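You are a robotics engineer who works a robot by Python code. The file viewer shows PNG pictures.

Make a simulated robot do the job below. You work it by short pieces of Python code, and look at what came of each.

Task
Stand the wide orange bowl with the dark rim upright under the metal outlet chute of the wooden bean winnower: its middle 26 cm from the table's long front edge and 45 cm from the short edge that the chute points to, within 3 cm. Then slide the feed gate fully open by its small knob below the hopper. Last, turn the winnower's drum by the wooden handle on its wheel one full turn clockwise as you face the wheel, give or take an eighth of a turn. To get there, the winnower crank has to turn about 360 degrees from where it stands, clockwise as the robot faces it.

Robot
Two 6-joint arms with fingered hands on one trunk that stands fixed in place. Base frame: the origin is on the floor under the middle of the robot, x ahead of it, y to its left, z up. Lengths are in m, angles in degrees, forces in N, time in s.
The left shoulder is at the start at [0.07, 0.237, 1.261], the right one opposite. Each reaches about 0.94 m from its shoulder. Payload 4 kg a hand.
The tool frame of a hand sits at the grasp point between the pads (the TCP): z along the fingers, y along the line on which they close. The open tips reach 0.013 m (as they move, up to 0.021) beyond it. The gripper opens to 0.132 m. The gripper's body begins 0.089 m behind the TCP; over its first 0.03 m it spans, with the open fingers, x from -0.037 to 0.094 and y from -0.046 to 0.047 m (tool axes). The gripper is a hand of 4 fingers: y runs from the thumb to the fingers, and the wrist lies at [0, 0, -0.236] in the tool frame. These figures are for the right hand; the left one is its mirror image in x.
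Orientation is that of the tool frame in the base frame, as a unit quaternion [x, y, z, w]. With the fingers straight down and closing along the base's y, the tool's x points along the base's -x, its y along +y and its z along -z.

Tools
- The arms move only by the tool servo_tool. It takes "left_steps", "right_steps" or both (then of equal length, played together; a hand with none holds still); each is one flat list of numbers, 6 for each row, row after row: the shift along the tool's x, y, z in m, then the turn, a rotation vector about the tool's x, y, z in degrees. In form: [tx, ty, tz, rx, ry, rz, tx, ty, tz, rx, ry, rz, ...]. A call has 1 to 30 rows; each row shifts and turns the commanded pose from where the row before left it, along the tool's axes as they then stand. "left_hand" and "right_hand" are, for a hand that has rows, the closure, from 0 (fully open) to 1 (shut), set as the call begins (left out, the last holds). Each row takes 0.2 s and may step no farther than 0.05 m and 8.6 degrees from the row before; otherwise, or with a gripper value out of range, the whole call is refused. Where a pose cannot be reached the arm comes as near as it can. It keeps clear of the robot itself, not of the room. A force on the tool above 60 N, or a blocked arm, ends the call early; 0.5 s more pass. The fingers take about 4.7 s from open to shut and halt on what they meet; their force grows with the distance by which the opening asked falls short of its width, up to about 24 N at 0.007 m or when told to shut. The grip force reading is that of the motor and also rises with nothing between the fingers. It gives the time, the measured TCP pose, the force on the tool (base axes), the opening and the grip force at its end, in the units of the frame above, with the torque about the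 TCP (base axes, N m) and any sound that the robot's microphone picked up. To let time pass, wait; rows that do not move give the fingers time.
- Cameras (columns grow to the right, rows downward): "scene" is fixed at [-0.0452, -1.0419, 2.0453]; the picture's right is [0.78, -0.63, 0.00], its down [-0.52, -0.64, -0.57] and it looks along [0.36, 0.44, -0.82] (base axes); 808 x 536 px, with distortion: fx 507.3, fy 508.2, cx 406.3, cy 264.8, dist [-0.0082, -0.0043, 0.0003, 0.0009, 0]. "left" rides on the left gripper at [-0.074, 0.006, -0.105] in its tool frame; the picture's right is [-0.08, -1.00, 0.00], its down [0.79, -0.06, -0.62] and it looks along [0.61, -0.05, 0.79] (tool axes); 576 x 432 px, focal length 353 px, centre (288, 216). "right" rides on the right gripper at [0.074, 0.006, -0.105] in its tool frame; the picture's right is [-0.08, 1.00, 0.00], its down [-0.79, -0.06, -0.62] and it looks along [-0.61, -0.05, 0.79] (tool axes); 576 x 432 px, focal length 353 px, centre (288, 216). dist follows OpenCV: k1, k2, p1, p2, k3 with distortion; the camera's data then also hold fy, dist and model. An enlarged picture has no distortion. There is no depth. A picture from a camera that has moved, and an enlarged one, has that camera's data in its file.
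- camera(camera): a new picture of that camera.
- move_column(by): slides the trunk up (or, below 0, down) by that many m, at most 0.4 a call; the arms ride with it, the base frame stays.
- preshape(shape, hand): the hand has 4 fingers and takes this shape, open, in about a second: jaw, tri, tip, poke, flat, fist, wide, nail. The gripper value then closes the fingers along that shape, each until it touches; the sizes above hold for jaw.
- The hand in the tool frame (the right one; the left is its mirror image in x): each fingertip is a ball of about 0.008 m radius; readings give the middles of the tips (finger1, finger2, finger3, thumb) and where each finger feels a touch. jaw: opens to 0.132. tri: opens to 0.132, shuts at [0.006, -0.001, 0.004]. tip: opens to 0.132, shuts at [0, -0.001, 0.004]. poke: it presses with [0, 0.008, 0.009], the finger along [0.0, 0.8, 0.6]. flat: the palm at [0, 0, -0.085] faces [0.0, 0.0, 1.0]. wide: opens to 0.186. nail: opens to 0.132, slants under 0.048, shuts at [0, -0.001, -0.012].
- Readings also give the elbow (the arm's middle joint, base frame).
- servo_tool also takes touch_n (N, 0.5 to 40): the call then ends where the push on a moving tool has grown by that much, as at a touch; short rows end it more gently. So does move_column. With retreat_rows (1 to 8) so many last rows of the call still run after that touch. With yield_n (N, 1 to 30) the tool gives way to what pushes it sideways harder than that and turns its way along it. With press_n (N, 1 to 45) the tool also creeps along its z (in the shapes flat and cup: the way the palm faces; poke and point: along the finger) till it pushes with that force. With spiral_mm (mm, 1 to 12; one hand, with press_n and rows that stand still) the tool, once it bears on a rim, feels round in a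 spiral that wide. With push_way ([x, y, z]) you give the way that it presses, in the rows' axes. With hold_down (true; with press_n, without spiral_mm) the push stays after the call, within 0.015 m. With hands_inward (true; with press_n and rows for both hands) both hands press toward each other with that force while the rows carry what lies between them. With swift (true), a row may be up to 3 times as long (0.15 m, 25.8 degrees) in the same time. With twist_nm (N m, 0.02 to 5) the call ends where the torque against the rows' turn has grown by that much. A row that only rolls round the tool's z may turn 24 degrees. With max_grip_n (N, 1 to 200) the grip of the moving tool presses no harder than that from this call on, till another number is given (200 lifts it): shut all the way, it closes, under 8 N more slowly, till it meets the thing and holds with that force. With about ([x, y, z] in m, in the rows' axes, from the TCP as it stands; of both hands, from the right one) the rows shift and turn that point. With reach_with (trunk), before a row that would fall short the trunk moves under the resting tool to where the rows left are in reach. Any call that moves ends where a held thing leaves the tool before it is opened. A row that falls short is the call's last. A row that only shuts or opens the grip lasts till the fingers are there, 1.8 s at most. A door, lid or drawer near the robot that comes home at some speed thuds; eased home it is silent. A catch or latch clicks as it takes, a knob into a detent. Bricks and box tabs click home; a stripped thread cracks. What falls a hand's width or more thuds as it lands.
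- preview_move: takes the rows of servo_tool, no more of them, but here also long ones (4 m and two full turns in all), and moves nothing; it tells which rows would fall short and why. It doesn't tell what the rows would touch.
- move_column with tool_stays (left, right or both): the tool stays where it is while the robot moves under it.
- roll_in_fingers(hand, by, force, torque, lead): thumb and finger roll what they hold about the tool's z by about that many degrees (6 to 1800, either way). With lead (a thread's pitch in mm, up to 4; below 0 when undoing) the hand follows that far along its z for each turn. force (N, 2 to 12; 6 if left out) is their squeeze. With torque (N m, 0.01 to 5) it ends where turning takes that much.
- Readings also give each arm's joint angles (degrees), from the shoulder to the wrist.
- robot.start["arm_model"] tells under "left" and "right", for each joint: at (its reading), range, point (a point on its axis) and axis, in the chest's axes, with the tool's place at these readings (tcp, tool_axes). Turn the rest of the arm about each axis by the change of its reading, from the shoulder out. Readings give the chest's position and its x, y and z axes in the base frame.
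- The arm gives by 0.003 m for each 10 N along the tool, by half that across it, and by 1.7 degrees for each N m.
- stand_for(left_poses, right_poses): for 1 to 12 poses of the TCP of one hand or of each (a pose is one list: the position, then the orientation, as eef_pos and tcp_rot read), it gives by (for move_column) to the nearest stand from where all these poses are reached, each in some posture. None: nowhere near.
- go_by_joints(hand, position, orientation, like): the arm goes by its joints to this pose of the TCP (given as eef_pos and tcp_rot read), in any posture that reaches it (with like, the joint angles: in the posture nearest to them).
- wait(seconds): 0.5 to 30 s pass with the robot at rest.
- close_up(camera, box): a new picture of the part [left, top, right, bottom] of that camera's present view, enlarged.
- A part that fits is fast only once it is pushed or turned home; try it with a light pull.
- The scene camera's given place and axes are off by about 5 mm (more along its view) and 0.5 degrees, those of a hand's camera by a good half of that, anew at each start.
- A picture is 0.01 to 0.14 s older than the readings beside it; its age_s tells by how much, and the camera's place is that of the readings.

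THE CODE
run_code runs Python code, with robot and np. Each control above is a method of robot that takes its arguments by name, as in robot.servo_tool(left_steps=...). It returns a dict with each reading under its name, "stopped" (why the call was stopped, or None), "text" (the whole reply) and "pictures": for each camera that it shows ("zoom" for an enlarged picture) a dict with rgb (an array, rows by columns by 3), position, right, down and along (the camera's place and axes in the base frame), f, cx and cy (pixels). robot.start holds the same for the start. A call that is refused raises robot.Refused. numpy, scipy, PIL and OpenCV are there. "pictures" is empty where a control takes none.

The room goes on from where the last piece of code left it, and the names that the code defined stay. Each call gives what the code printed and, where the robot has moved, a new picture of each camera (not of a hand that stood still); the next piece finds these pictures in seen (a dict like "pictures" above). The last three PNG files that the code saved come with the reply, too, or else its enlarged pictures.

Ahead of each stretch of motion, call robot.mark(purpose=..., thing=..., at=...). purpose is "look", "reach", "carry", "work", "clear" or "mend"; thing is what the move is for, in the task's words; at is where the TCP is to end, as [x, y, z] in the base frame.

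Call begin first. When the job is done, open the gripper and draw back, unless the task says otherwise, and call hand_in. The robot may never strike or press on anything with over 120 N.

Request:
begin()

```text
The code runs in /workdir/runs/start0.
t: 0.0
left_eef_pos: [0.435, 0.3697, 1.1281]
left_tcp_rot: [0.0, 1.0, -0.001, -0.001]
left_ft_force: [0.1, -0.8, 0.4]
left_moment: [-0.01, 0.04, 0.01]
left_opening: 0.1319
left_grip_force: 0.0
left_shape: jaw
left_fingertips: [[-0.0232, 0.0747, 0.0052], [-0.0008, 0.0742, 0.0054], [0.0229, 0.074, 0.0049], [-0.0013, -0.077, 0.0054]]
left_joint angles: [-9.9, 141.0, 0.0, 120.4, -47.1, 57.6, -67.9]
left_elbow: [0.1494, 0.4608, 1.5286]
right_eef_pos: [0.2812, -0.3905, 1.2576]
right_tcp_rot: [0.0, 1.0, 0.0, 0.0]
right_ft_force: [0.1, 0.0, -1.3]
right_moment: [0.0, -0.01, 0.03]
right_opening: 0.1318
right_grip_force: 0.1
right_shape: jaw
right_fingertips: [[0.0233, 0.0741, 0.0055], [0.0001, 0.0732, 0.0048], [-0.023, 0.0736, 0.0052], [-0.001, -0.0752, 0.0041]]
right_joint angles: [38.9, 107.6, 0.0, 130.4, -51.7, 109.0, 130.8]
right_elbow: [0.0266, -0.5764, 1.3622]
trunk travel left (down, up): [-0.744, 0.196]
chest position: [0.001, 0.0002, 1.2609]
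chest axes: [[1.0, 0.0001, -0.0002], [-0.0001, 1.0, 0.0], [0.0002, 0.0, 1.0]]
at 0 s; pictures: scene, right, left
```

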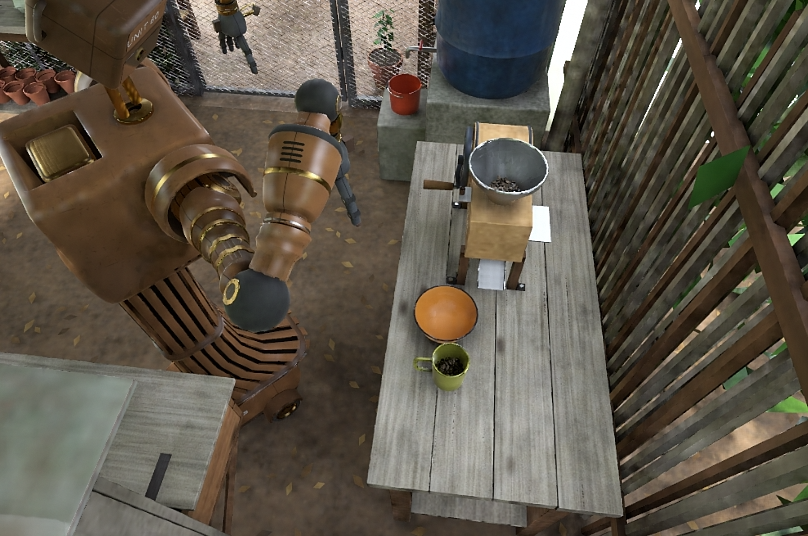

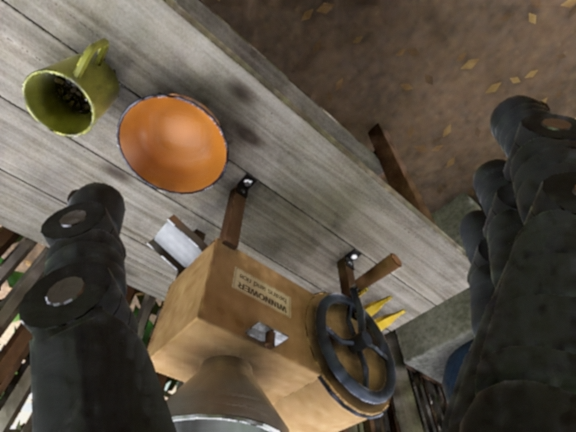

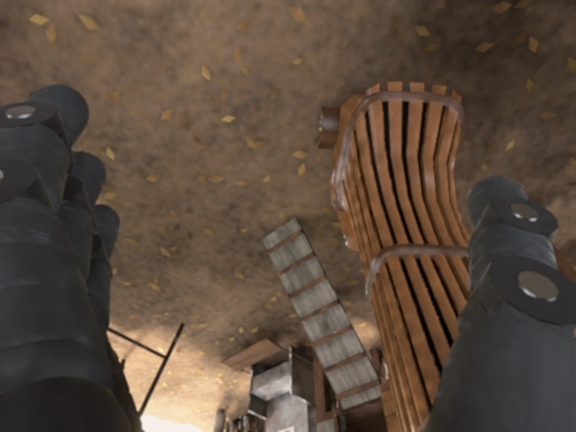

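```python
import json
from PIL import Image
print(robot.start.keys())
for k,v in robot.start['pictures'].items():
    print(k,{kk:vv for kk,vv in v.items() if kk!='rgb'})
print(json.dumps(robot.start['arm_model']))
z=robot.close_up(camera='scene',box=[400,110,580,310])
print({kk:vv for kk,vv in z['pictures']['zoom'].items() if kk!='rgb'}, z['pictures']['zoom']['rgb'].shape)
Z1=z['pictures']['zoom']
Image.fromarray(Z1['rgb']).save('z1.png')
z=robot.close_up(camera='right',box=[130,180,430,430]);Z2=z['pictures']['zoom']
print({kk:vv for kk,vv in Z2.items() if kk!='rgb'}, Z2['rgb'].shape)
Image.fromarray(Z2['rgb']).save('z2.png')
z=robot.close_up(camera='right',box=[10,20,290,290]);Z3=z['pictures']['zoom']
print({kk:vv for kk,vv in Z3.items() if kk!='rgb'}, Z3['rgb'].shape)
Image.fromarray(Z3['rgb']).save('z3.png')
```

```text
dict_keys(['stopped', 'text', 't', 'left_eef_pos', 'left_tcp_rot', 'left_ft_force', 'left_moment', 'left_opening', 'left_grip_force', 'left_shape', 'left_fingertips', 'left_joint angles', 'left_elbow', 'right_eef_pos', 'right_tcp_rot', 'right_ft_force', 'right_moment', 'right_opening', 'right_grip_force', 'right_shape', 'right_fingertips', 'right_joint angles', 'right_elbow', 'trunk travel left (down, up)', 'chest position', 'chest axes', 'pictures', 'arm_model'])
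scene {'position': array([-0.0452, -1.0419,  2.0453]), 'right': array([ 0.7766, -0.63  ,  0.    ]), 'down': array([-0.5168, -0.637 , -0.5719]), 'along': array([ 0.3603,  0.4441, -0.8203]), 'f': 507.3, 'cx': 406.3, 'cy': 264.8, 'fy': 508.2, 'dist': array([-0.0082, -0.0043,  0.0003,  0.0009,  0.    ]), 'model': 'radial', 'age_s': 0.081}
right {'position': array([ 0.2078, -0.3834,  1.3621]), 'right': array([0.0769, 0.997 , 0.0015]), 'down': array([ 0.7847, -0.0615,  0.6168]), 'along': array([ 0.615 , -0.0462, -0.7872]), 'f': 353.1, 'cx': 288.0, 'cy': 216.0, 'age_s': 0.04}
left {'position': array([0.5101, 0.3757, 1.2339]), 'right': array([ 7.77e-02, -9.97e-01,  9.00e-04]), 'down': array([-0.7844, -0.0605,  0.6174]), 'along': array([-0.6155, -0.0487, -0.7867]), 'f': 353.1, 'cx': 288.0, 'cy': 216.0, 'age_s': 0.026}
{"left": {"at": [-9.93, 141.02, 0.0, 120.42, -47.14, 57.58, -67.86], "range": [[-66.0, 170.0], [-23.0, 147.0], [0.0, 0.0], [2.0, 144.0], [-164.0, 164.0], [-115.0, 115.0], [-172.0, 172.0]], "point": [[0.0697, 0.1638, 0.0003], [0.0697, 0.2367, 0.0003], [0.0841, 0.3044, 0.0826], [0.1485, 0.4622, 0.2693], [0.2532, 0.4443, 0.2286], [0.4347, 0.3703, 0.104], [0.4347, 0.3702, 0.049]], "axis": [[0.0, -1.0, 0.0], [0.9851, 0.0, -0.1723], [0.0, 0.0, 0.0], [-0.1084, 0.7774, -0.6196], [-0.7816, 0.3185, 0.5363], [0.3766, 0.9264, -0.0014], [0.0007, 0.0012, 1.0]], "slides": [false, false, false, false, false, false, false], "tcp": [0.4346, 0.37, -0.1323], "tool_axes": [[-1.0, -0.0003, 0.0007], [-0.0003, 1.0, -0.0012], [-0.0007, -0.0012, -1.0]]}, "right": {"at": [38.91, 107.63, 0.0, 130.45, -51.65, 108.98, 130.82], "range": [[-66.0, 170.0], [-23.0, 147.0], [0.0, 0.0], [2.0, 144.0], [-164.0, 164.0], [-115.0, 115.0], [-172.0, 172.0]], "point": [[0.0697, -0.1638, 0.0003], [0.0697, -0.2367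, 0.0003], [0.0492, -0.3392, 0.0256], [0.0258, -0.5783, 0.1044], [0.1153, -0.5334, 0.1583], [0.2815, -0.3898, 0.2338], [0.2815, -0.3898, 0.1788]], "axis": [[0.0, -1.0, 0.0], [-0.778, 0.0, -0.6283], [0.0, 0.0, 0.0], [-0.5988, 0.3029, 0.7414], [0.7155, 0.6183, 0.3252], [-0.6537, 0.7567, -0.0003], [0.0002, -0.0002, -1.0]], "slides": [false, false, false, false, false, false, false], "tcp": [0.2816, -0.3898, -0.0025], "tool_axes": [[-1.0, -0.0002, -0.0002], [-0.0002, 1.0, -0.0002], [0.0002, -0.0002, -1.0]]}}
{'position': array([-0.0452, -1.0419,  2.0453]), 'right': array([ 0.7766, -0.63  ,  0.    ]), 'down': array([-0.5168, -0.637 , -0.5719]), 'along': array([ 0.3603,  0.4441, -0.8203]), 'f': 1367.2, 'cx': 178.3, 'cy': 417.0, 'age_s': 0.081} (539, 808, 3)
{'position': array([ 0.2078, -0.3834,  1.3621]), 'right': array([0.0769, 0.997 , 0.0015]), 'down': array([ 0.7847, -0.0615,  0.6168]), 'along': array([ 0.615 , -0.0462, -0.7872]), 'f': 610.1, 'cx': 301.8, 'cy': 62.2, 'age_s': 0.04} (432, 576, 3)
{'position': array([ 0.2078, -0.3834,  1.3621]), 'right': array([0.0769, 0.997 , 0.0015]), 'down': array([ 0.7847, -0.0615,  0.6168]), 'along': array([ 0.615 , -0.0462, -0.7872]), 'f': 564.9, 'cx': 460.8, 'cy': 313.6, 'age_s': 0.04} (432, 576, 3)
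at 0 s; pictures: z1.png, z2.png, z3.png
```

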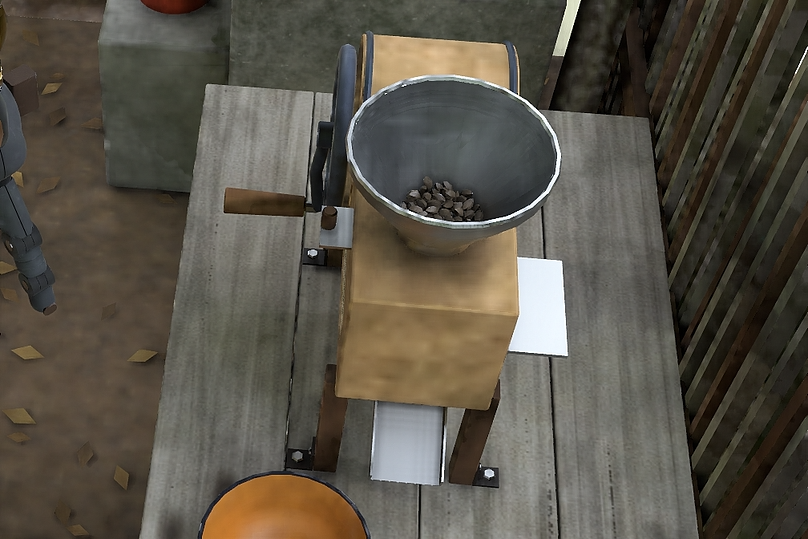

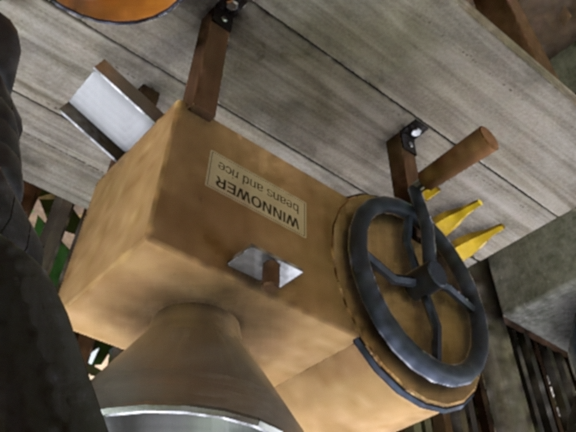

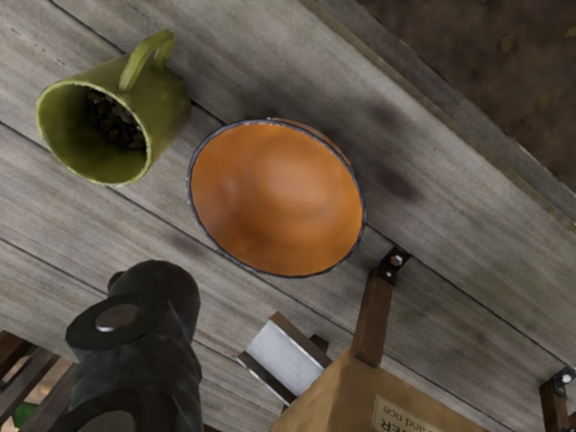

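```python
import cv2
from scipy.spatial.transform import Rotation as Rot
S0=robot.start['pictures']['scene'];R0=robot.start['pictures']['right']
def ray(P,u,v):
    fy=P.get('fy',P['f'])
    if 'dist' in P and P['dist'] is not None:
        K=np.array([[P['f'],0,P['cx']],[0,fy,P['cy']],[0,0,1]])
        x,y=cv2.undistortPoints(np.array([[[u,v]]],float),K,np.array(P['dist']))[0,0]
    else:
        x=(u-P['cx'])/P['f'];y=(v-P['cy'])/fy
    d=x*P['right']+y*P['down']+P['along']
    return np.array(P['position']),d/np.linalg.norm(d)
def proj(P,X):
    d=np.array(X)-P['position'];x=d@P['right']/(d@P['along']);y=d@P['down']/(d@P['along'])
    if 'dist' in P:
        k1,k2,p1,p2,k3=P['dist'];r2=x*x+y*y;k=1+k1*r2+k2*r2*r2
        x,y=x*k+2*p1*x*y+p2*(r2+2*x*x),y*k+p1*(r2+2*y*y)+2*p2*x*y
    return np.array([P['cx']+P['f']*x,P['cy']+P.get('fy',P['f'])*y]).T
def tri(*obs):
    A=np.zeros((3,3));b=np.zeros(3);rs=[]
    for P,u,v in obs:
        o,d=ray(P,u,v);M=np.eye(3)-np.outer(d,d);A+=M;b+=M@o;rs.append((o,M))
    X=np.linalg.solve(A,b)
    return X,[round(float(np.linalg.norm(M@(X-o))),4) for o,M in rs]
def onz(P,u,v,z):
    o,d=ray(P,u,v);return o+d*(z-o[2])/d[2]
def zoom(cam,box,name=None):
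    P=robot.close_up(camera=cam,box=box)['pictures']['zoom']
    if name: Image.fromarray(P['rgb']).save(name)
    return P
np.set_printoptions(precision=4,suppress=True)
print('boltA',tri((Z1,298,456),(Z3,397,260)))
print('boltB',tri((Z1,313,253),(Z2,416,132)))
print('handle end',tri((Z1,225,200),(Z2,487,139)))
print('knob top',tri((Z1,329,211),(Z2,270,287)))
print('chute c1',tri((Z1,371,477),(Z3,271,319)))
print('chute c2',tri((Z1,441,483),(Z3,238,357)))
A=zoom('scene',[412,150,502,220],'a.png')
B=zoom('scene',[400,250,540,400],'b.png')
C=zoom('right',[220,240,420,420],'c.png')
```

```text
boltA (array([ 0.5719, -0.4867,  0.7893]), [0.0034, 0.0034])
boltB (array([ 0.7892, -0.2749,  0.7852]), [0.0018, 0.0018])
handle end (array([ 0.6905, -0.2201,  0.899 ]), [0.0011, 0.0011])
knob top (array([ 0.626 , -0.4389,  1.103 ]), [0.0011, 0.0011])
chute c1 (array([ 0.553 , -0.6034,  0.9116]), [0.0012, 0.0012])
chute c2 (array([ 0.6   , -0.6524,  0.9138]), [0.0013, 0.0013])
at 0 s; pictures: a.png, b.png, c.png
```

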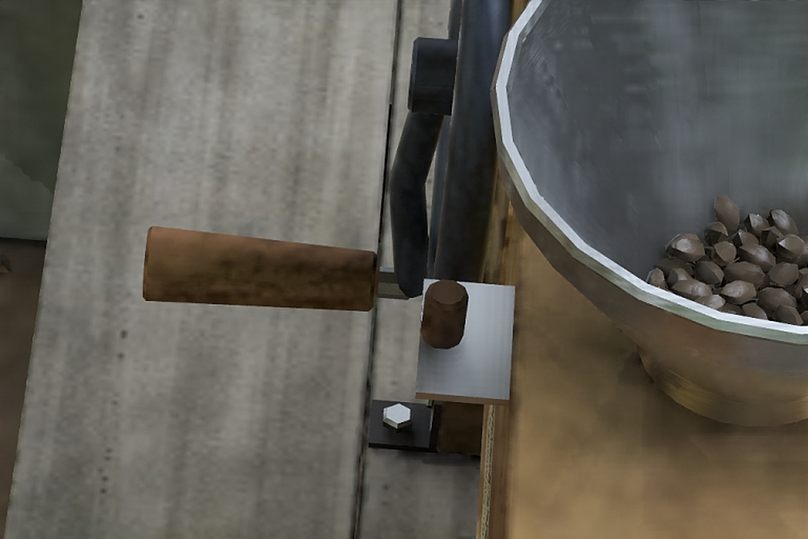

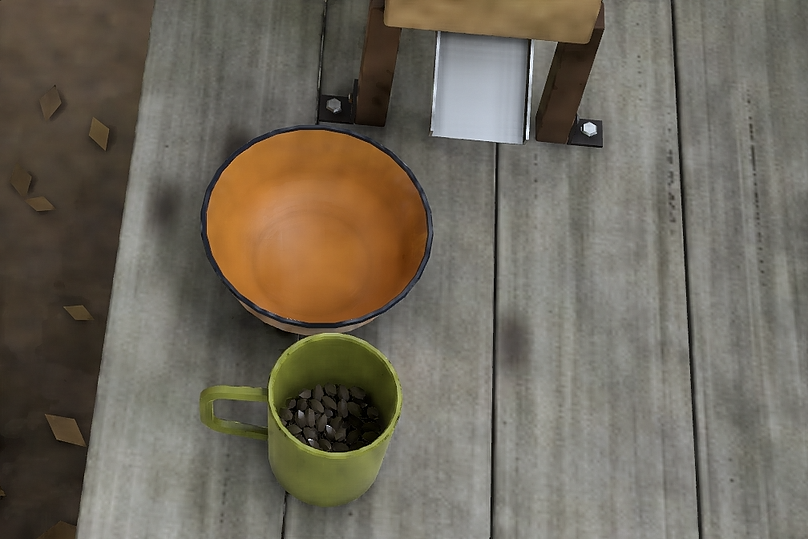

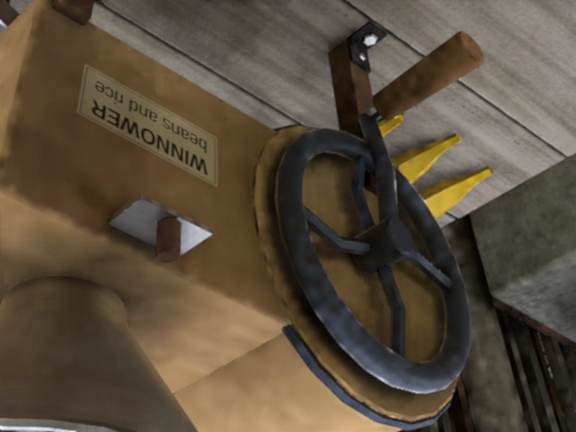

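```python
D=zoom('scene',[350,440,470,520],'a.png')
E=zoom('scene',[540,456,660,536],'b.png')
F=zoom('right',[330,220,500,350],'c.png')
```

```text
at 0 s; pictures: a.png, b.png, c.png
```

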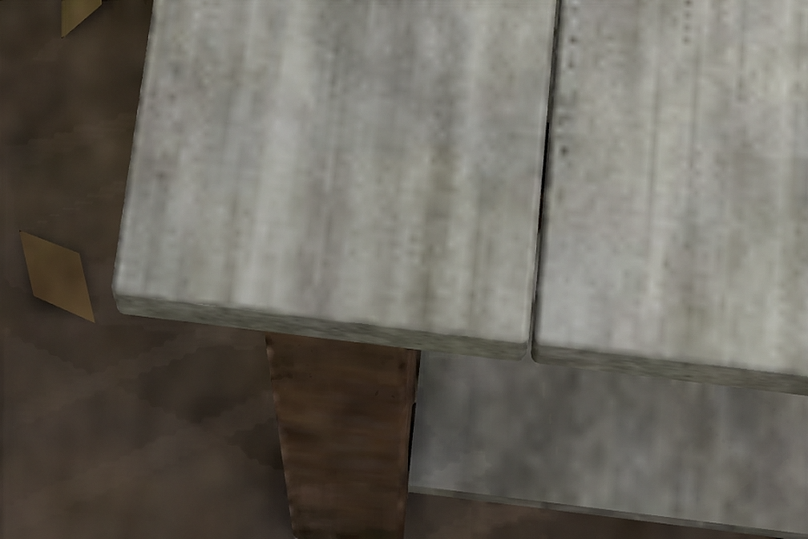

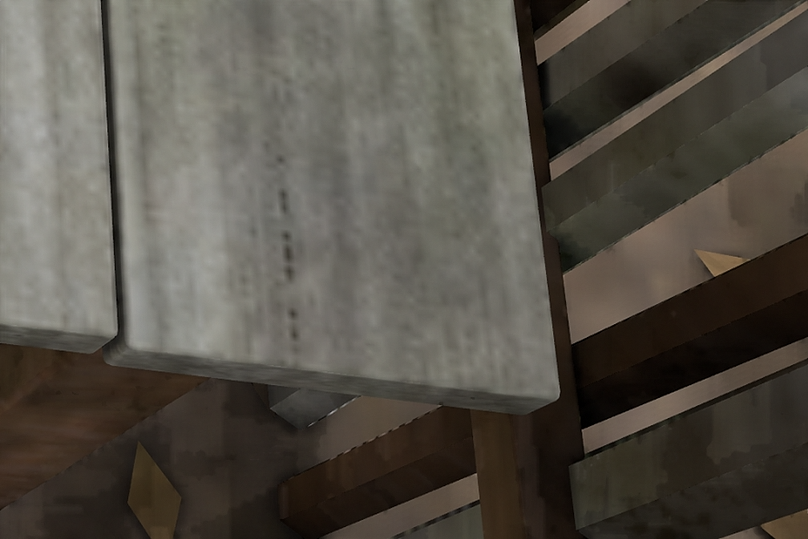

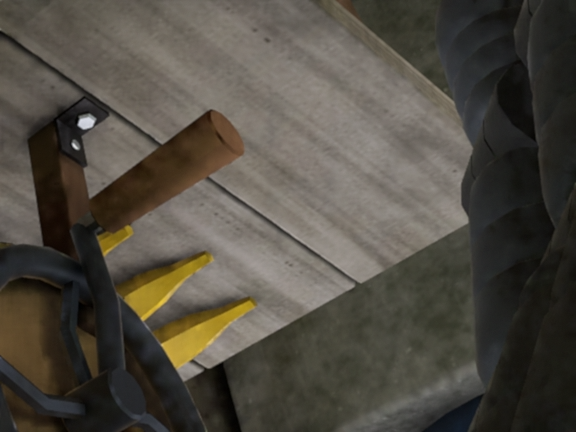

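```python
pts={'boltA':((B,334,104),(Z3,397,260)),'boltB':((A,397,414),(F,86,122)),'hend':((A,147,264),(F,226,134)),
'hbase':((A,377,281),(F,100,216)),'knob':((A,446,293),(C,167,255)),'gap':((Z1,315,93),(F,358,286)),'hub':((A,412,74),(F,127,394)),
'g1':((A,416,393),(C,143,199)),'g2':((A,424,279),(C,212,234)),'g3':((A,510,399),(C,110,223)),'g4':((A,515,286),(C,181,257)),
'ch1':((B,431,131),(Z3,271,319)),'ch2':((B,527,139),(Z3,238,357)),'boxtop':((Z1,351,303),(Z2,150,236)),'boxbot':((Z1,336,396),(Z2,180,101)),'boxtop2':((Z1,518,316),(Z2,59,294))}
X={}
for k,o in pts.items():
    X[k],e=tri(*o);print(k,X[k],e)
for zt in (0.775,0.78,0.785):
    c1=onz(D,114,293,zt);c2=onz(E,559,398,zt);c3=onz(Z1,206,85,zt);c4=onz(Z1,648,118,zt)
    print(zt,c1,c2,c3,c4,np.linalg.norm(c2-c1),np.linalg.norm(c4-c3),np.linalg.norm(c3-c1),np.linalg.norm(c4-c2),np.degrees(np.arctan2(*(c3-c1)[1::-1])),np.degrees(np.arctan2(*(c2-c1)[1::-1])))
```

```text
boltA [ 0.5712 -0.4863  0.791 ] [0.0037, 0.0037]
boltB [ 0.788  -0.2752  0.7869] [0.0014, 0.0014]
hend [ 0.6931 -0.2174  0.8955] [0.0003, 0.0003]
hbase [ 0.7573 -0.2843  0.8963] [0.0013, 0.0013]
knob [ 0.6268 -0.4389  1.1029] [0.0012, 0.0012]
gap [ 0.9953 -0.0534  0.7758] [0.0018, 0.0018]
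hub [ 0.7582 -0.2896  1.0135] [0.0001, 0.0001]
g1 [ 0.6048 -0.4511  1.081 ] [0.0006, 0.0006]
g2 [ 0.6411 -0.4154  1.0815] [0.0008, 0.0008]
g3 [ 0.6269 -0.4727  1.0808] [0.0009, 0.0009]
g4 [ 0.6639 -0.436   1.0806] [0.0003, 0.0003]
ch1 [ 0.5523 -0.6025  0.9135] [0.0017, 0.0017]
ch2 [ 0.6011 -0.6524  0.914 ] [0.0023, 0.0023]
boxtop [ 0.5769 -0.5238  1.0866] [0.0001, 0.0001]
boxbot [ 0.5763 -0.5237  0.9401] [0.0018, 0.0018]
boxtop2 [ 0.6851 -0.6292  1.0718] [0.0086, 0.0086]
0.775 [ 0.0462 -0.7814  0.775 ] [ 0.4589 -1.2041  0.775 ] [0.8897 0.0505 0.775 ] [ 1.3071 -0.3714  0.775 ] 0.5907125197237613 0.593491261148717 1.1847651662058627 1.1886158864412135 44.605417052678206 -45.68287332723424
0.78 [ 0.0459 -0.7824  0.78  ] [ 0.4569 -1.2034  0.78  ] [0.8861 0.0462 0.78  ] [ 1.3018 -0.374   0.78  ] 0.5883874291163306 0.5911552331980409 1.1801018379912447 1.1839374014910393 44.6054170526782 -45.682873327234226
0.785 [ 0.0455 -0.7835  0.785 ] [ 0.455  -1.2028  0.785 ] [0.8824 0.0419 0.785 ] [ 1.2965 -0.3767  0.785 ] 0.5860623385089003 0.5888192052473651 1.1754385097766262 1.1792589165408651 44.605417052678206 -45.68287332723425
at 0 s; pictures: none, as the robot has not moved
```

```python
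from scipy.optimize import least_squares
th=np.radians(44.5);U=np.array([np.cos(th),np.sin(th),0]);W=np.array([np.sin(th),-np.cos(th),0]);Zv=np.array([0,0,1.]);O=np.array([0.046,-0.782,0])
def T(p):p=np.array(p)-O;return np.array([p@U,p@W,p[2]])
def Bs(u,w,z):return O+u*U+w*W+z*Zv
for k in X:print(k,T(X[k]))
def fitcirc(obs,x0):
    def res(x):
        return [np.linalg.norm(onz(P,u,v,x[2])[:2]-x[:2])-x[3] for P,l in obs for u,v in l]
    r=least_squares(res,x0);return r.x,np.abs(r.fun).max()
bowl=fitcirc([(B,[(203,225),(431,228),(315,127),(318,325),(230,160),(400,162),(237,294),(400,296)]),(Z3,[(188,185),(365,215),(262,121),(292,277),(215,133),(340,154),(340,262),(218,247)])],[0.43,-0.57,0.85,0.085])
print('bowl',bowl,T(bowl[0][:3]))
mug=fitcirc([(B,[(269,396),(402,396),(335,334),(335,457)]),(Z3,[(38,110),(151,150),(72,81),(115,185)])],[0.35,-0.67,0.87,0.04])
print('mug',mug,T(mug[0][:3]))
hop=fitcirc([(Z1,[(347,145),(560,160),(450,75),(458,228),(380,93),(530,213)]),(Z2,[(105,410),(170,406),(230,411),(280,430)])],[0.7,-0.5,1.2,0.09])
print('hop',hop,T(hop[0][:3]))
print('mug handle',T(tri((B,205,392),(Z3,166,33))[0]))
print('legs',T(onz(B,356,124,.78)),T(onz(B,385,126,.78)),T(onz(B,537,141,.78)),T(onz(B,567,143,.78)))
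print('target',Bs(.45,.26,.78))
print('shoulder R',T([0.07,-0.237,1.261]),'L',T([0.07,0.237,1.261]),'tcp',T(robot.start['right_eef_pos']))
G=zoom('right',[105,80,245,205],'a.png')
H=zoom('scene',[400,278,500,348],'b.png')
I_=zoom('scene',[230,60,400,240],'c.png')
```

```text
boltA [0.5818 0.1572 0.791 ]
boltB [0.8845 0.1586 0.7869]
hend [0.8572 0.0508 0.8955]
hbase [0.8562 0.1435 0.8963]
knob [0.6547 0.1624 1.1029]
gap [1.1878 0.1457 0.7758]
hub [0.8531 0.148  1.0135]
g1 [0.6305 0.1557 1.081 ]
g2 [0.6813 0.1556 1.0815]
g3 [0.6311 0.1866 1.0808]
g4 [0.6832 0.1863 1.0806]
ch1 [0.4869 0.2268 0.9135]
ch2 [0.4868 0.2966 0.914 ]
boxtop [0.5597 0.188  1.0866]
boxbot [0.5593 0.1875 0.9401]
boxtop2 [0.5629 0.339  1.0718]
bowl (array([ 0.4591, -0.5839,  0.8537,  0.0853]), np.float64(0.004299061955028702)) [0.4335 0.1483 0.8537]
mug (array([ 0.364 , -0.7065,  0.8919,  0.0451]), np.float64(0.004211513350146322)) [0.2798 0.1691 0.8919]
hop (array([ 0.6985, -0.51  ,  1.1935,  0.094 ]), np.float64(0.002036244620845104)) [0.656  0.2634 1.1935]
mug handle [0.2859 0.0752 0.8524]
legs [0.5754 0.1786 0.78  ] [0.5762 0.2024 0.78  ] [0.5756 0.3267 0.78  ] [0.5764 0.3511 0.78  ]
target [ 0.5492 -0.652   0.78  ]
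shoulder R [ 0.3991 -0.3719  1.261 ] L [ 0.7313 -0.71    1.261 ] tcp [ 0.4422 -0.1144  1.2576]
at 0 s; pictures: a.png, b.png, c.png
```

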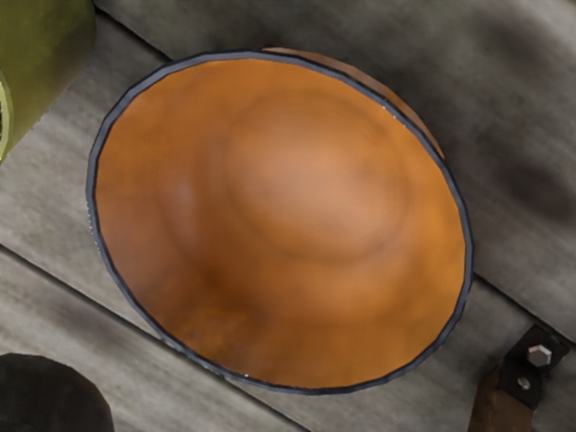

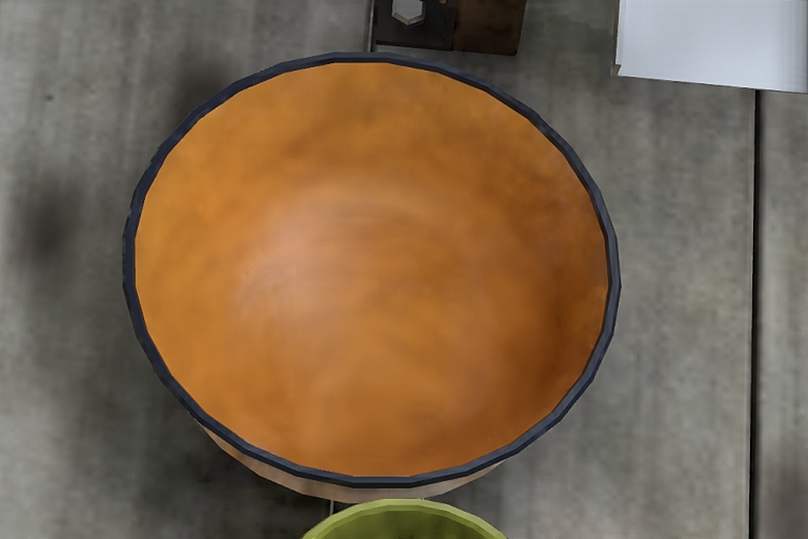

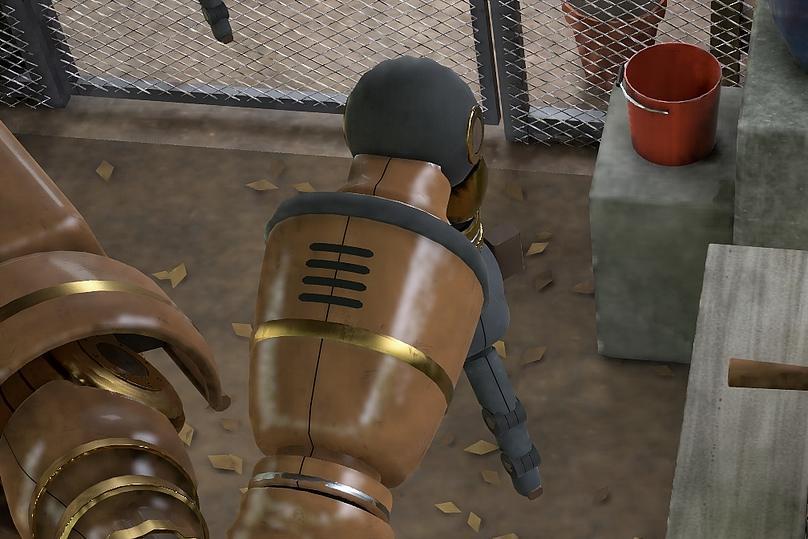

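```python
AM=robot.start['arm_model'];chest=np.array(robot.start['chest position'])
def fk(side,q,ch=None):
    m=AM[side];Rm=np.eye(3);t=np.zeros(3);P=[]
    for i in range(7):
        a=np.array(m['axis'][i]);p=np.array(m['point'][i]);P.append(Rm@p+t)
        if np.linalg.norm(a)<.5:continue
        Ri=Rot.from_rotvec(a/np.linalg.norm(a)*np.radians(q[i]-m['at'][i])).as_matrix()
        t=t+Rm@(p-Ri@p);Rm=Rm@Ri
    c=chest if ch is None else ch
    return Rm@np.array(m['tcp'])+t+c,Rm@np.array(m['tool_axes']).T,np.array(P)+c
idx=[0,1,3,4,5,6]
def ik(side,p,Rm,q0,ch=None):
    rg=np.array(AM[side]['range'])[idx]
    def full(x):q=np.zeros(7);q[idx]=x;return q
    def res(x):
        pp,RR,_=fk(side,full(x),ch);return np.r_[pp-p,.2*Rot.from_matrix(RR@Rm.T).as_rotvec()]
    r=least_squares(res,np.clip(np.array(q0)[idx],rg[:,0]+.01,rg[:,1]-.01),bounds=(rg[:,0],rg[:,1]),x_scale=50)
    return full(r.x),np.linalg.norm(r.fun)
def frame(z,y):
    z=np.array(z)/np.linalg.norm(z);y=np.array(y)-z*(z@y);y/=np.linalg.norm(y);return np.c_[np.cross(y,z),y,z]
def tilt(a): return W*np.cos(np.radians(a))-Zv*np.sin(np.radians(a))   # a = degrees below horizontal
from scipy.spatial.transform import Slerp
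def track(side,poses,q,n=8,show=True,ch=None):
    p0,R0_,_=fk(side,q,ch)
    for p1,R1 in poses:
        sl=Slerp([0,1],Rot.from_matrix([R0_,R1]));worst=0
        for s in np.linspace(0,1,n+1)[1:]:
            q,e=ik(side,p0+(p1-p0)*s,sl(s).as_matrix(),q,ch);worst=max(worst,e)
        if show:print(np.round(q),round(worst,4),'elbow',T(fk(side,q,ch)[2][3]))
        p0,R0_=p1,R1
    return q
qR=np.array(robot.start['right_joint angles']);qL=np.array(robot.start['left_joint angles'])
Rb=frame(tilt(62),-W)
print('bowl');qb=track('right',[(Bs(.4335,.04,.92),Rb),(Bs(.4335,.073,.835),Rb),(Bs(.45,.185,.835),Rb),(Bs(.45,.12,.92),Rb)],qR)
for nm,y in (('y=-u',-U),('y=+u',U)):
    print('gate',nm);Rg=frame(tilt(30),y)
    qg=track('right',[(Bs(.655,.10,1.12),Rg),(Bs(.655,.162,1.094),Rg),(Bs(.655,.09,1.094),Rg),(Bs(.655,.03,1.11),Rg)],qb)
    print('crank');Rc=frame(tilt(0),y)
    track('right',[(Bs(.855,.02,.896),Rc)]+[(Bs(.853+.118*np.sin(a),.085,1.0135-.118*np.cos(a)),Rc) for a in np.radians(np.arange(0,361,45))],qg,n=4)
for nm,y in (('y=-u',-U),('y=+u',U)):
    print('crank left',nm);Rc=frame(tilt(0),y)
    track('left',[(Bs(.855,.02,.896),Rc)]+[(Bs(.853+.118*np.sin(a),.085,1.0135-.118*np.cos(a)),Rc) for a in np.radians(np.arange(0,361,45))],qL,n=6)
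```

```text
bowl
[ -28.   90.    0.  132. -139.   80.  101.] 0.0435 elbow [ 0.1684 -0.0967  1.2466]
[ -40.   90.    0.  121. -147.   58.  102.] 0.0316 elbow [ 0.1658 -0.0993  1.2412]
[ -57.  121.    0.  100. -133.   29.  116.] 0.0003 elbow [ 0.3078 -0.0324  1.3371]
[ -23.   90.    0.  118. -131.   68.   87.] 0.0138 elbow [ 0.1693 -0.0959  1.2491]
gate y=-u
[ -25.  147.    0.  133. -145.   56.   56.] 0.0528 elbow [ 0.375  -0.1226  1.5195]
[ -33.  147.    0.  122. -147.   52.   56.] 0.0514 elbow [ 0.3996 -0.0984  1.4952]
[ -29.  147.    0.  134. -149.   58.   61.] 0.0555 elbow [ 0.3868 -0.111   1.5087]
[ -23.  147.    0.  144. -149.   61.   63.] 0.069 elbow [ 0.3676 -0.1299  1.5256]
crank
[ -43.  147.    0.  127. -164.   43.   68.] 0.2885 elbow [ 0.4245 -0.074   1.4616]
[ -46.  147.    0.  120. -164.   41.   67.] 0.2847 elbow [ 0.4322 -0.0664  1.4487]
[ -40.  147.    0.  118. -164.   32.   64.] 0.3245 elbow [ 0.4174 -0.081   1.4724]
[ -32.  147.    0.  120. -164.   29.   60.] 0.3287 elbow [ 0.395  -0.103   1.5003]
[ -25.  147.    0.  123. -164.   34.   58.] 0.317 elbow [ 0.3746 -0.123   1.5199]
[ -24.  147.    0.  129. -164.   46.   58.] 0.2659 elbow [ 0.3699 -0.1277  1.5238]
[ -30.  147.    0.  133. -164.   62.   62.] 0.2002 elbow [ 0.3909 -0.107   1.5047]
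[ -41.  147.    0.  131. -164.   67.   67.] 0.1595 elbow [ 0.421  -0.0774  1.467 ]
[ -47.  147.    0.  125. -164.   56.   69.] 0.2061 elbow [ 0.4349 -0.0637  1.4438]
[ -46.  147.    0.  120. -164.   41.   67.] 0.2744 elbow [ 0.4322 -0.0664  1.4487]
gate y=+u
[  21.   41.    0.  132. -164.  104.  140.] 0.0679 elbow [ 0.3259 -0.1139  1.0214]
[  21.   42.    0.  122. -164.   94.  138.] 0.0674 elbow [ 0.3225 -0.1123  1.0243]
[  17.   42.    0.  133. -164.  102.  142.] 0.0714 elbow [ 0.3112 -0.1252  1.0146]
[  17.   39.    0.  143. -164.  110.  144.] 0.0785 elbow [ 0.3205 -0.1305  1.0063]
crank
[  13.  -23.    0.   70. -119.  -53.    8.] 0.1212 elbow [ 0.5726 -0.3985  0.9466]
[  19.  -18.    0.   66. -110.  -53.    5.] 0.0 elbow [ 0.578  -0.3492  0.9494]
[  34.  -21.    0.   47. -111.  -60.    8.] 0.0 elbow [ 0.6421 -0.3122  1.0018]
[  41.  -23.    0.   48. -107.  -61.   -1.] 0.0075 elbow [ 0.6682 -0.3046  1.031 ]
[ 36. -23.   0.  70. -99. -54. -20.] 0.0251 elbow [ 0.6543 -0.3182  1.0124]
[ 26. -23.   0.  95. -86. -49. -40.] 0.0244 elbow [ 0.6212 -0.3507  0.9782]
[ 14. -21.   0. 108. -81. -47. -44.] 0.0125 elbow [ 0.5709 -0.386   0.9449]
[  5. -15.   0. 106. -84. -45. -30.] 0.0 elbow [ 0.5117 -0.3943  0.9199]
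[  7. -15.   0.  89. -99. -46.  -9.] 0.0 elbow [ 0.5183 -0.3847  0.9217]
[  19.  -18.    0.   66. -110.  -53.    5.] 0.0 elbow [ 0.578  -0.3492  0.9494]
crank left y=-u
[ -59.  147.    0.  126.   98.   63. -100.] 0.4028 elbow [ 1.0639 -0.6568  1.3889]
[-57. 147.   0. 125.  98.  62. -97.] 0.4626 elbow [ 1.0608 -0.6598  1.3979]
[-55. 147.   0. 119.  98.  61. -90.] 0.4573 elbow [ 1.0569 -0.6637  1.4084]
[-48. 147.   0. 119.  98.  60. -85.] 0.4286 elbow [ 1.0437 -0.6767  1.4375]
[-40. 147.   0. 124.  98.  59. -83.] 0.4059 elbow [ 1.024  -0.696   1.4705]
[-35. 147.   0. 132.  99.  58. -87.] 0.4181 elbow [ 1.01   -0.7098  1.4893]
[-37. 147.   0. 138. 100.  60. -94.] 0.4483 elbow [ 1.0162 -0.7037  1.4814]
[ -46.  147.    0.  139.   99.   61. -101.] 0.4733 elbow [ 1.0381 -0.6822  1.4479]
[ -54.  147.    0.  133.   98.   62. -102.] 0.4789 elbow [ 1.0552 -0.6654  1.4125]
[-57. 147.   0. 125.  98.  62. -97.] 0.4758 elbow [ 1.0608 -0.6598  1.3979]
crank left y=+u
[ -59.  147.    0.  126.  -82.  -63. -100.] 0.4029 elbow [ 1.0639 -0.6568  1.389 ]
[-57. 147.   0. 125. -82. -62. -97.] 0.4627 elbow [ 1.0608 -0.6598  1.398 ]
[-55. 147.   0. 119. -82. -61. -90.] 0.4574 elbow [ 1.0568 -0.6637  1.4084]
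[-48. 147.   0. 119. -82. -60. -85.] 0.4286 elbow [ 1.0437 -0.6767  1.4375]
[-40. 147.   0. 124. -82. -59. -83.] 0.406 elbow [ 1.024  -0.696   1.4705]
[-35. 147.   0. 132. -81. -58. -87.] 0.4182 elbow [ 1.01   -0.7098  1.4893]
[-37. 147.   0. 138. -80. -59. -94.] 0.4484 elbow [ 1.0162 -0.7037  1.4814]
[ -46.  147.    0.  139.  -81.  -61. -101.] 0.4733 elbow [ 1.0381 -0.6822  1.4479]
[ -54.  147.    0.  133.  -82.  -62. -102.] 0.479 elbow [ 1.0552 -0.6654  1.4125]
[-57. 147.   0. 125. -82. -62. -97.] 0.4758 elbow [ 1.0608 -0.6598  1.398 ]
at 0 s; pictures: none, as the robot has not moved
```

```python
rng=np.random.default_rng(0)
def allik(side,p,Rm,ch=None,n=14):
    rg=np.array(AM[side]['range']);out=[]
    for i in range(n):
        q,e=ik(side,p,Rm,rng.uniform(rg[:,0],rg[:,1]),ch)
        if e<1e-4 and not any(np.abs(q-o).max()<2 for o in out):out.append(q)
    return out
def dirz(t,yaw): # t below horizontal, yaw toward +u
    h=W*np.cos(np.radians(yaw))+U*np.sin(np.radians(yaw));return h*np.cos(np.radians(t))-Zv*np.sin(np.radians(t))
import time;t0=time.time()
for h in (0,.06,.12,.18):
    ch=chest+[0,0,h]
    for t,yaw in ((62,0),(50,0),(62,-20),(50,-20)):
        hd=dirz(0,yaw);Rb=frame(dirz(t,yaw),-hd)
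        print(h,t,yaw,[list(np.round(q).astype(int).tolist()) for q in allik('right',Bs(.4335,.148,.835)-.075*hd,Rb,ch,8)])
print(time.time()-t0)
```

```text
0 62 0 []
0 50 0 [[-38, 74, 0, 124, 12, -67, -81], [-56, 106, 0, 124, 12, -60, -46]]
0 62 -20 [[-58, 130, 0, 117, 45, -46, -30], [-12, 50, 0, 117, 21, -93, -96], [-12, 50, 0, 117, -159, 93, 84]]
0 50 -20 [[-66, 140, 0, 119, 36, -57, -10]]
0.06 62 0 [[-27, 59, 0, 114, -156, 67, 75]]
0.06 50 0 [[-30, 52, 0, 116, 3, -65, -100]]
0.06 62 -20 [[-12, 41, 0, 110, 13, -87, -102]]
0.06 50 -20 [[-14, 32, 0, 111, -8, -84, -103]]
0.12 62 0 [[-23, 46, 0, 105, 17, -64, -115], [-23, 46, 0, 105, -163, 64, 65]]
0.12 50 0 [[-26, 39, 0, 106, -3, -58, -108]]
0.12 62 -20 [[-12, 34, 0, 101, 6, -80, -105]]
0.12 50 -20 [[-14, 26, 0, 102, -13, -76, -103]]
0.18 62 0 [[-19, 36, 0, 95, 11, -58, -121]]
0.18 50 0 [[-22, 31, 0, 95, -9, -50, -112]]
0.18 62 -20 [[-10, 28, 0, 91, 1, -71, -107]]
0.18 50 -20 [[-12, 21, 0, 91, 162, 66, 78], [-12, 21, 0, 91, -18, -66, -102]]
3.3975095748901367
at 0 s; pictures: none, as the robot has not moved
```

```python
def circ(a,w=.085):a=np.radians(a);return Bs(.853+.118*np.sin(a),w,1.0135-.118*np.cos(a))
for h in (0,.06,.1):
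  for t,yaw in ((0,0),(0,10),(10,10),(0,20),(10,20)):
    ch=chest+[0,0,h];Rc=frame(dirz(t,yaw),Zv);q=np.array([19,-18,0,66,-110,-53,0.]);Q=[];E_=[]
    for a in range(0,361,30):
        q,e=ik('right',circ(a),Rc,q,ch);Q.append(q);E_.append(e)
    Q=np.array(Q);print(h,t,yaw,np.round(Q.min(0)),np.round(Q.max(0)),round(max(E_),4))
print('gate')
for h in (0,.06):
  for t,yaw in ((15,0),(30,0),(45,0),(30,15)):
    for nm,y in (('y=-u',-U),('y=+u',U)):
        ch=chest+[0,0,h];Rg=frame(dirz(t,yaw),np.cross(Zv,dirz(0,yaw))*np.sign(y@U))
        o=[]
        for w in (.162,.05):
            o.append([np.round(q).astype(int).tolist() for q in allik('right',Bs(.655,w,1.094),Rg,ch,10) if q[5]<0])
        print(h,t,yaw,nm,o)
```

```text
0 0 0 [   5.  -23.    0.   45. -112.  -61.   45.] [ 41. -14.   0. 109. -80. -45.  98.] 0.0257
0 0 10 [   1.  -23.    0.   59. -110.  -46.   32.] [ 32. -10.   0. 116. -62. -35.  94.] 0.0151
0 10 10 [  3. -23.   0.  66. -90. -56.  22.] [ 34. -11.   0. 118. -51. -40.  74.] 0.0185
0 0 20 [  -2.  -23.    0.   69. -105.  -42.   21.] [ 26.  -3.   0. 120. -43. -26.  90.] 0.0
0 10 20 [ -0. -23.   0.  75. -77. -57.  14.] [ 29.  -2.   0. 123. -34. -31.  61.] 0.0031
0.06 0 0 [   4.  -23.    0.   18. -116.  -68.   56.] [ 47. -12.   0. 103. -87. -45. 114.] 0.014
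0.06 0 10 [  -1.  -23.    0.   45. -118.  -50.   45.] [ 32.  -9.   0. 109. -71. -35. 109.] 0.0046
0.06 10 10 [  1. -23.   0.  55. -98. -50.  31.] [ 32.  -9.   0. 113. -55. -38.  89.] 0.0094
0.06 0 20 [  -4.  -21.    0.   57. -119.  -35.   32.] [ 26.  -2.   0. 114. -51. -25. 109.] 0.0
0.06 10 20 [ -2. -22.   0.  65. -90. -49.  21.] [ 27.  -2.   0. 118. -38. -28.  80.] 0.0
0.1 0 0 [   3.  -23.    0.   10. -119.  -69.   65.] [ 53. -11.   0.  98. -91. -45. 126.] 0.0133
0.1 0 10 [  -1.  -22.    0.   30. -124.  -55.   55.] [ 37.  -8.   0. 104. -78. -35. 121.] 0.0
0.1 10 10 [  -0.  -23.    0.   45. -105.  -48.   38.] [ 33.  -8.   0. 109. -60. -37. 100.] 0.0019
0.1 0 20 [  -5.  -20.    0.   47. -128.  -39.   42.] [ 27.  -2.   0. 109. -58. -26. 121.] 0.0
0.1 10 20 [  -3.  -21.    0.   57. -101.  -44.   27.] [ 27.  -2.   0. 113. -42. -27.  94.] 0.0
gate
0 15 0 y=-u [[[17, 10, 0, 119, -38, -77, 125]], [[7, -16, 0, 133, -55, -68, 111]]]
0 15 0 y=+u [[[17, 10, 0, 119, -38, -77, -55]], [[7, -16, 0, 133, -55, -68, -69]]]
0 30 0 y=-u [[[26, 14, 0, 117, -25, -95, 121]], [[18, -9, 0, 133, -46, -94, 106]]]
0 30 0 y=+u [[[26, 14, 0, 117, -25, -95, -59]], [[18, -9, 0, 133, -46, -94, -74]]]
0 45 0 y=-u [[[35, 18, 0, 111, -13, -111, 121]], []]
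0 45 0 y=+u [[[35, 18, 0, 111, -13, -111, -59]], []]
0 30 15 y=-u [[[21, 29, 0, 122, -2, -90, 123]], [[14, 9, 0, 139, -20, -98, 109]]]
0 30 15 y=+u [[[21, 29, 0, 122, -2, -90, -57]], [[14, 9, 0, 139, -20, -98, -71]]]
0.06 15 0 y=-u [[[12, 9, 0, 115, -41, -69, 132]], [[0, -14, 0, 129, -56, -61, 121]]]
0.06 15 0 y=+u [[[11, 9, 0, 115, -41, -69, -48]], [[0, -14, 0, 129, -56, -61, -59]]]
0.06 30 0 y=-u [[[19, 13, 0, 115, -27, -88, 126]], [[9, -8, 0, 130, -44, -85, 114]]]
0.06 30 0 y=+u [[], [[9, -8, 0, 130, -44, -85, -66]]]
0.06 45 0 y=-u [[[27, 18, 0, 110, -13, -103, 125]], [[19, 1, 0, 128, -31, -109, 115]]]
0.06 45 0 y=+u [[[27, 18, 0, 110, -13, -103, -55]], [[19, 1, 0, 128, -31, -109, -65]]]
0.06 30 15 y=-u [[[13, 27, 0, 119, -6, -82, 125]], [[5, 8, 0, 136, -21, -87, 114]]]
0.06 30 15 y=+u [[[13, 27, 0, 119, -5, -82, -55]], [[5, 8, 0, 136, -21, -87, -66]]]
at 0 s; pictures: none, as the robot has not moved
```

```python
J=zoom('scene',[0,300,354,536],'a.png')
K=zoom('left',[200,150,576,432],'b.png')
L0=robot.start['pictures']['left']
for z in (0,.6,.8,1.0,1.1,1.2,1.4):
    p=onz(S0,235,378,z);p2=onz(S0,135,379,z);print(z,p,proj(L0,p),p2,proj(L0,p2),onz(S0,195,510,z))
```

```text
0 [-0.0838  0.0698  0.    ] [355.3652 143.4862] [-0.4191  0.3347  0.    ] [280.5803 209.0328] [-0.4466 -0.2978  0.    ]
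0.6 [-0.0725 -0.2564  0.6   ] [520.3394 257.2821] [-0.3094 -0.0691  0.6   ] [418.6727 311.9146] [-0.3288 -0.5161  0.6   ]
0.8 [-0.0687 -0.3651  0.8   ] [621.613  327.1386] [-0.2728 -0.2037  0.8   ] [502.1754 374.126 ] [-0.2896 -0.5888  0.8   ]
1.0 [-0.0649 -0.4738  1.    ] [776.86   434.2248] [-0.2363 -0.3383  1.    ] [628.3509 468.1295] [-0.2503 -0.6616  1.    ]
1.1 [-0.063  -0.5281  1.1   ] [890.2798 512.4596] [-0.218  -0.4056  1.1   ] [719.1604 535.7845] [-0.2307 -0.698   1.1   ]
1.2 [-0.0611 -0.5825  1.2   ] [1044.9025  619.1152] [-0.1997 -0.473   1.2   ] [841.137  626.6598] [-0.2111 -0.7344  1.2   ]
1.4 [-0.0574 -0.6912  1.4   ] [1618.805  1014.9816] [-0.1632 -0.6076  1.4   ] [1276.3135  950.8757] [-0.1718 -0.8071  1.4   ]
at 0 s; pictures: a.png, b.png
```

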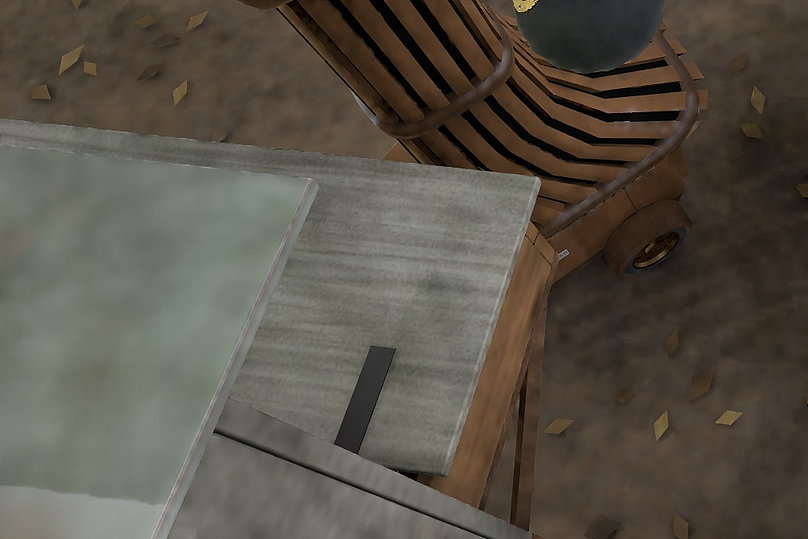

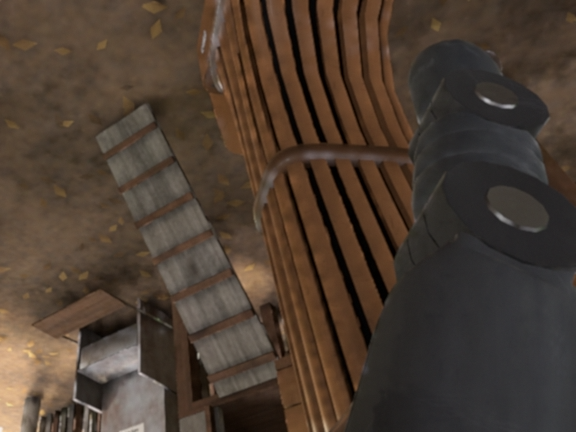

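```python
K2=zoom('left',[476,205,576,305],'a.png')
Image.fromarray(np.clip(K2['rgb'].astype(float)*1.8,0,255).astype(np.uint8)).save('a.png')
J2=zoom('scene',[170,360,320,460],'b.png')
for z in (.3,.4,.5,.6,.7,.8,.9):
    p=onz(J,557,256,z);print(z,p,proj(L0,p),proj(K2,p))
print(onz(S0,287,408,.08))
```

```text
0.3 [-0.1199 -0.2274  0.3   ] [457.0637 201.9097] [ 62.1112 -13.3665]
0.4 [-0.1156 -0.2741  0.4   ] [484.9723 221.018 ] [182.6689  69.1763]
0.5 [-0.1113 -0.3207  0.5   ] [517.3198 243.1655] [322.4019 164.8479]
0.6 [-0.107  -0.3674  0.6   ] [555.2569 269.1401] [486.2803 277.0513]
0.7 [-0.1027 -0.4141  0.7   ] [600.3694 300.0274] [681.1543 410.4765]
0.8 [-0.0985 -0.4607  0.8   ] [654.9055 337.3669] [916.736  571.7733]
0.9 [-0.0942 -0.5074  0.9   ] [722.1624 383.416 ] [1207.2683  770.6934]
[ 0.0179 -0.2154  0.08  ]
at 0 s; pictures: a.png, b.png
```

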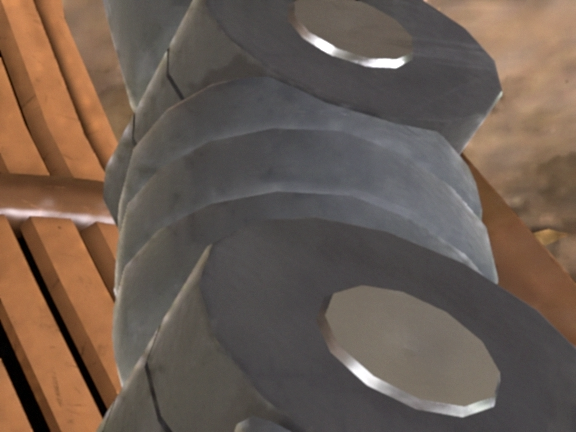

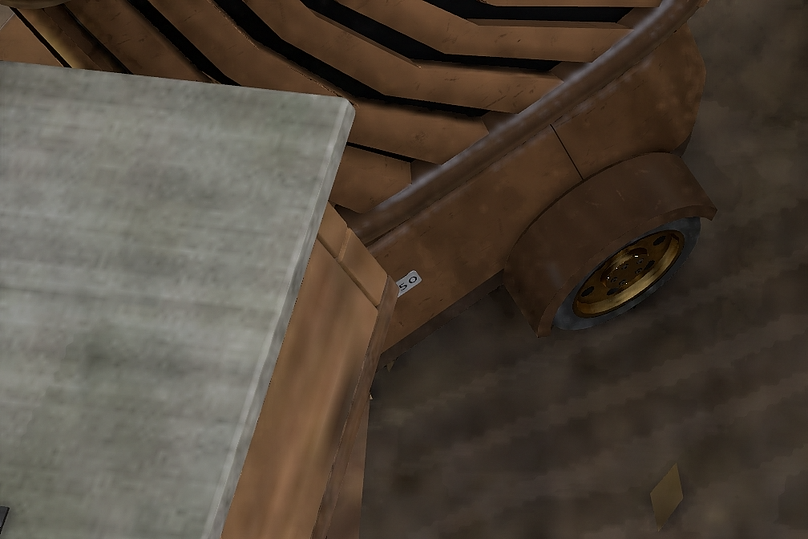

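```python
def jpath(q0,q1,ch=None,n=10,show=True):
    p0=fk('right',q0,ch)[0];p1=fk('right',q1,ch)[0];dev=0
    for s in np.linspace(0,1,n+1):
        p,Rm,P=fk('right',q0+(q1-q0)*s,ch);d=p1-p0;a=np.clip((p-p0)@d/(d@d),0,1);dv=np.linalg.norm(p-p0-a*d);dev=max(dev,dv)
        if show:print(round(s,2),'tcp',np.round(T(p),3),'wrist',np.round(T(P[5]),3),'elbow(base)',np.round(P[3],3),round(dv,3))
    return dev
t,yaw=62,-20
hd=dirz(0,yaw);Rb=frame(dirz(t,yaw),-hd);pg=Bs(.4335,.148,.835)-.075*hd
for back in (.08,.14):
    pp=pg-back*Rb[:,2]
    for q in allik('right',pp,Rb,None,20):
        print(back,np.round(q),jpath(qR,q,show=False))
quat=lambda Rm:Rot.from_matrix(Rm).as_quat().tolist()
pose=lambda p,Rm:np.array(p).tolist()+quat(Rm)
for yw in (0,10,15,20,25):
    r=robot.stand_for(right_poses=[pose(circ(a),frame(dirz(0,yw),Zv)) for a in range(0,360,30)]);print(yw,r['text'][:300])
def rows_to(p0,R0_,poses):
    out=[]
    for p1,R1 in poses:
        out+=list(R0_.T@(p1-p0))+list(np.degrees(Rot.from_matrix(R0_.T@R1).as_rotvec()));p0,R0_=p1,R1
    return [float(x) for x in out]
p0=np.array(robot.start['right_eef_pos']);Rs=Rot.from_quat(robot.start['right_tcp_rot']).as_matrix()
r=robot.preview_move(right_steps=rows_to(p0,Rs,[(pg-.08*Rb[:,2],Rb),(pg,Rb)]));print(r)
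```

```text
0.08 [ -42.  122.    0.  129. -128.   59.  140.] 0.06614906581898451
0.08 [ -11.   58.    0.  129.   30. -103.  -88.] 0.33488211297711284
0.08 [-42. 122.   0. 129.  52. -59. -40.] 0.29062888025667893
0.08 [ -11.   58.    0.  129. -150.  103.   92.] 0.06657188063067572
0.14 [  -6.   61.    0.  136.   36. -112.  -83.] 0.32960528761786706
0.14 [-31. 119.   0. 136.  58. -67. -44.] 0.2971540637259315
0.14 [ -31.  119.    0.  136. -122.   67.  136.] 0.04809624979960748
0.14 [  -6.   61.    0.  136. -144.  112.   97.] 0.04681833306850605
0 by: None
10 by: None
15 by: None
20 by: None
25 by: -0.5
{'stopped': None, 'text': 'right hand would fall short: row 1, 2 (row 1: joint 5 at its end (1 is at the shoulder); short by 0.363 m and 34.0 degrees; another posture of the arm reaches the last pose; with reach_with the robot looks for a place from which the rows are in reach)\nright fingertips at the last pose, as now bent (base frame): [[0.381, -0.467, 0.796], [0.402, -0.458, 0.796], [0.423, -0.448, 0.796], [0.457, -0.577, 0.867]]', 'right hand would fall short': 'row 1, 2 (row 1: joint 5 at its end (1 is at the shoulder); short by 0.363 m and 34.0 degrees; another posture of the arm reaches the last pose; with reach_with the robot looks for a place from which the rows are in reach)', 'right fingertips at the last pose, as now bent (base frame)': [[0.381, -0.467, 0.796], [0.402, -0.458, 0.796], [0.423, -0.448, 0.796], [0.457, -0.577, 0.867]], 'pictures': {}}
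at 0 s; pictures: scene
```

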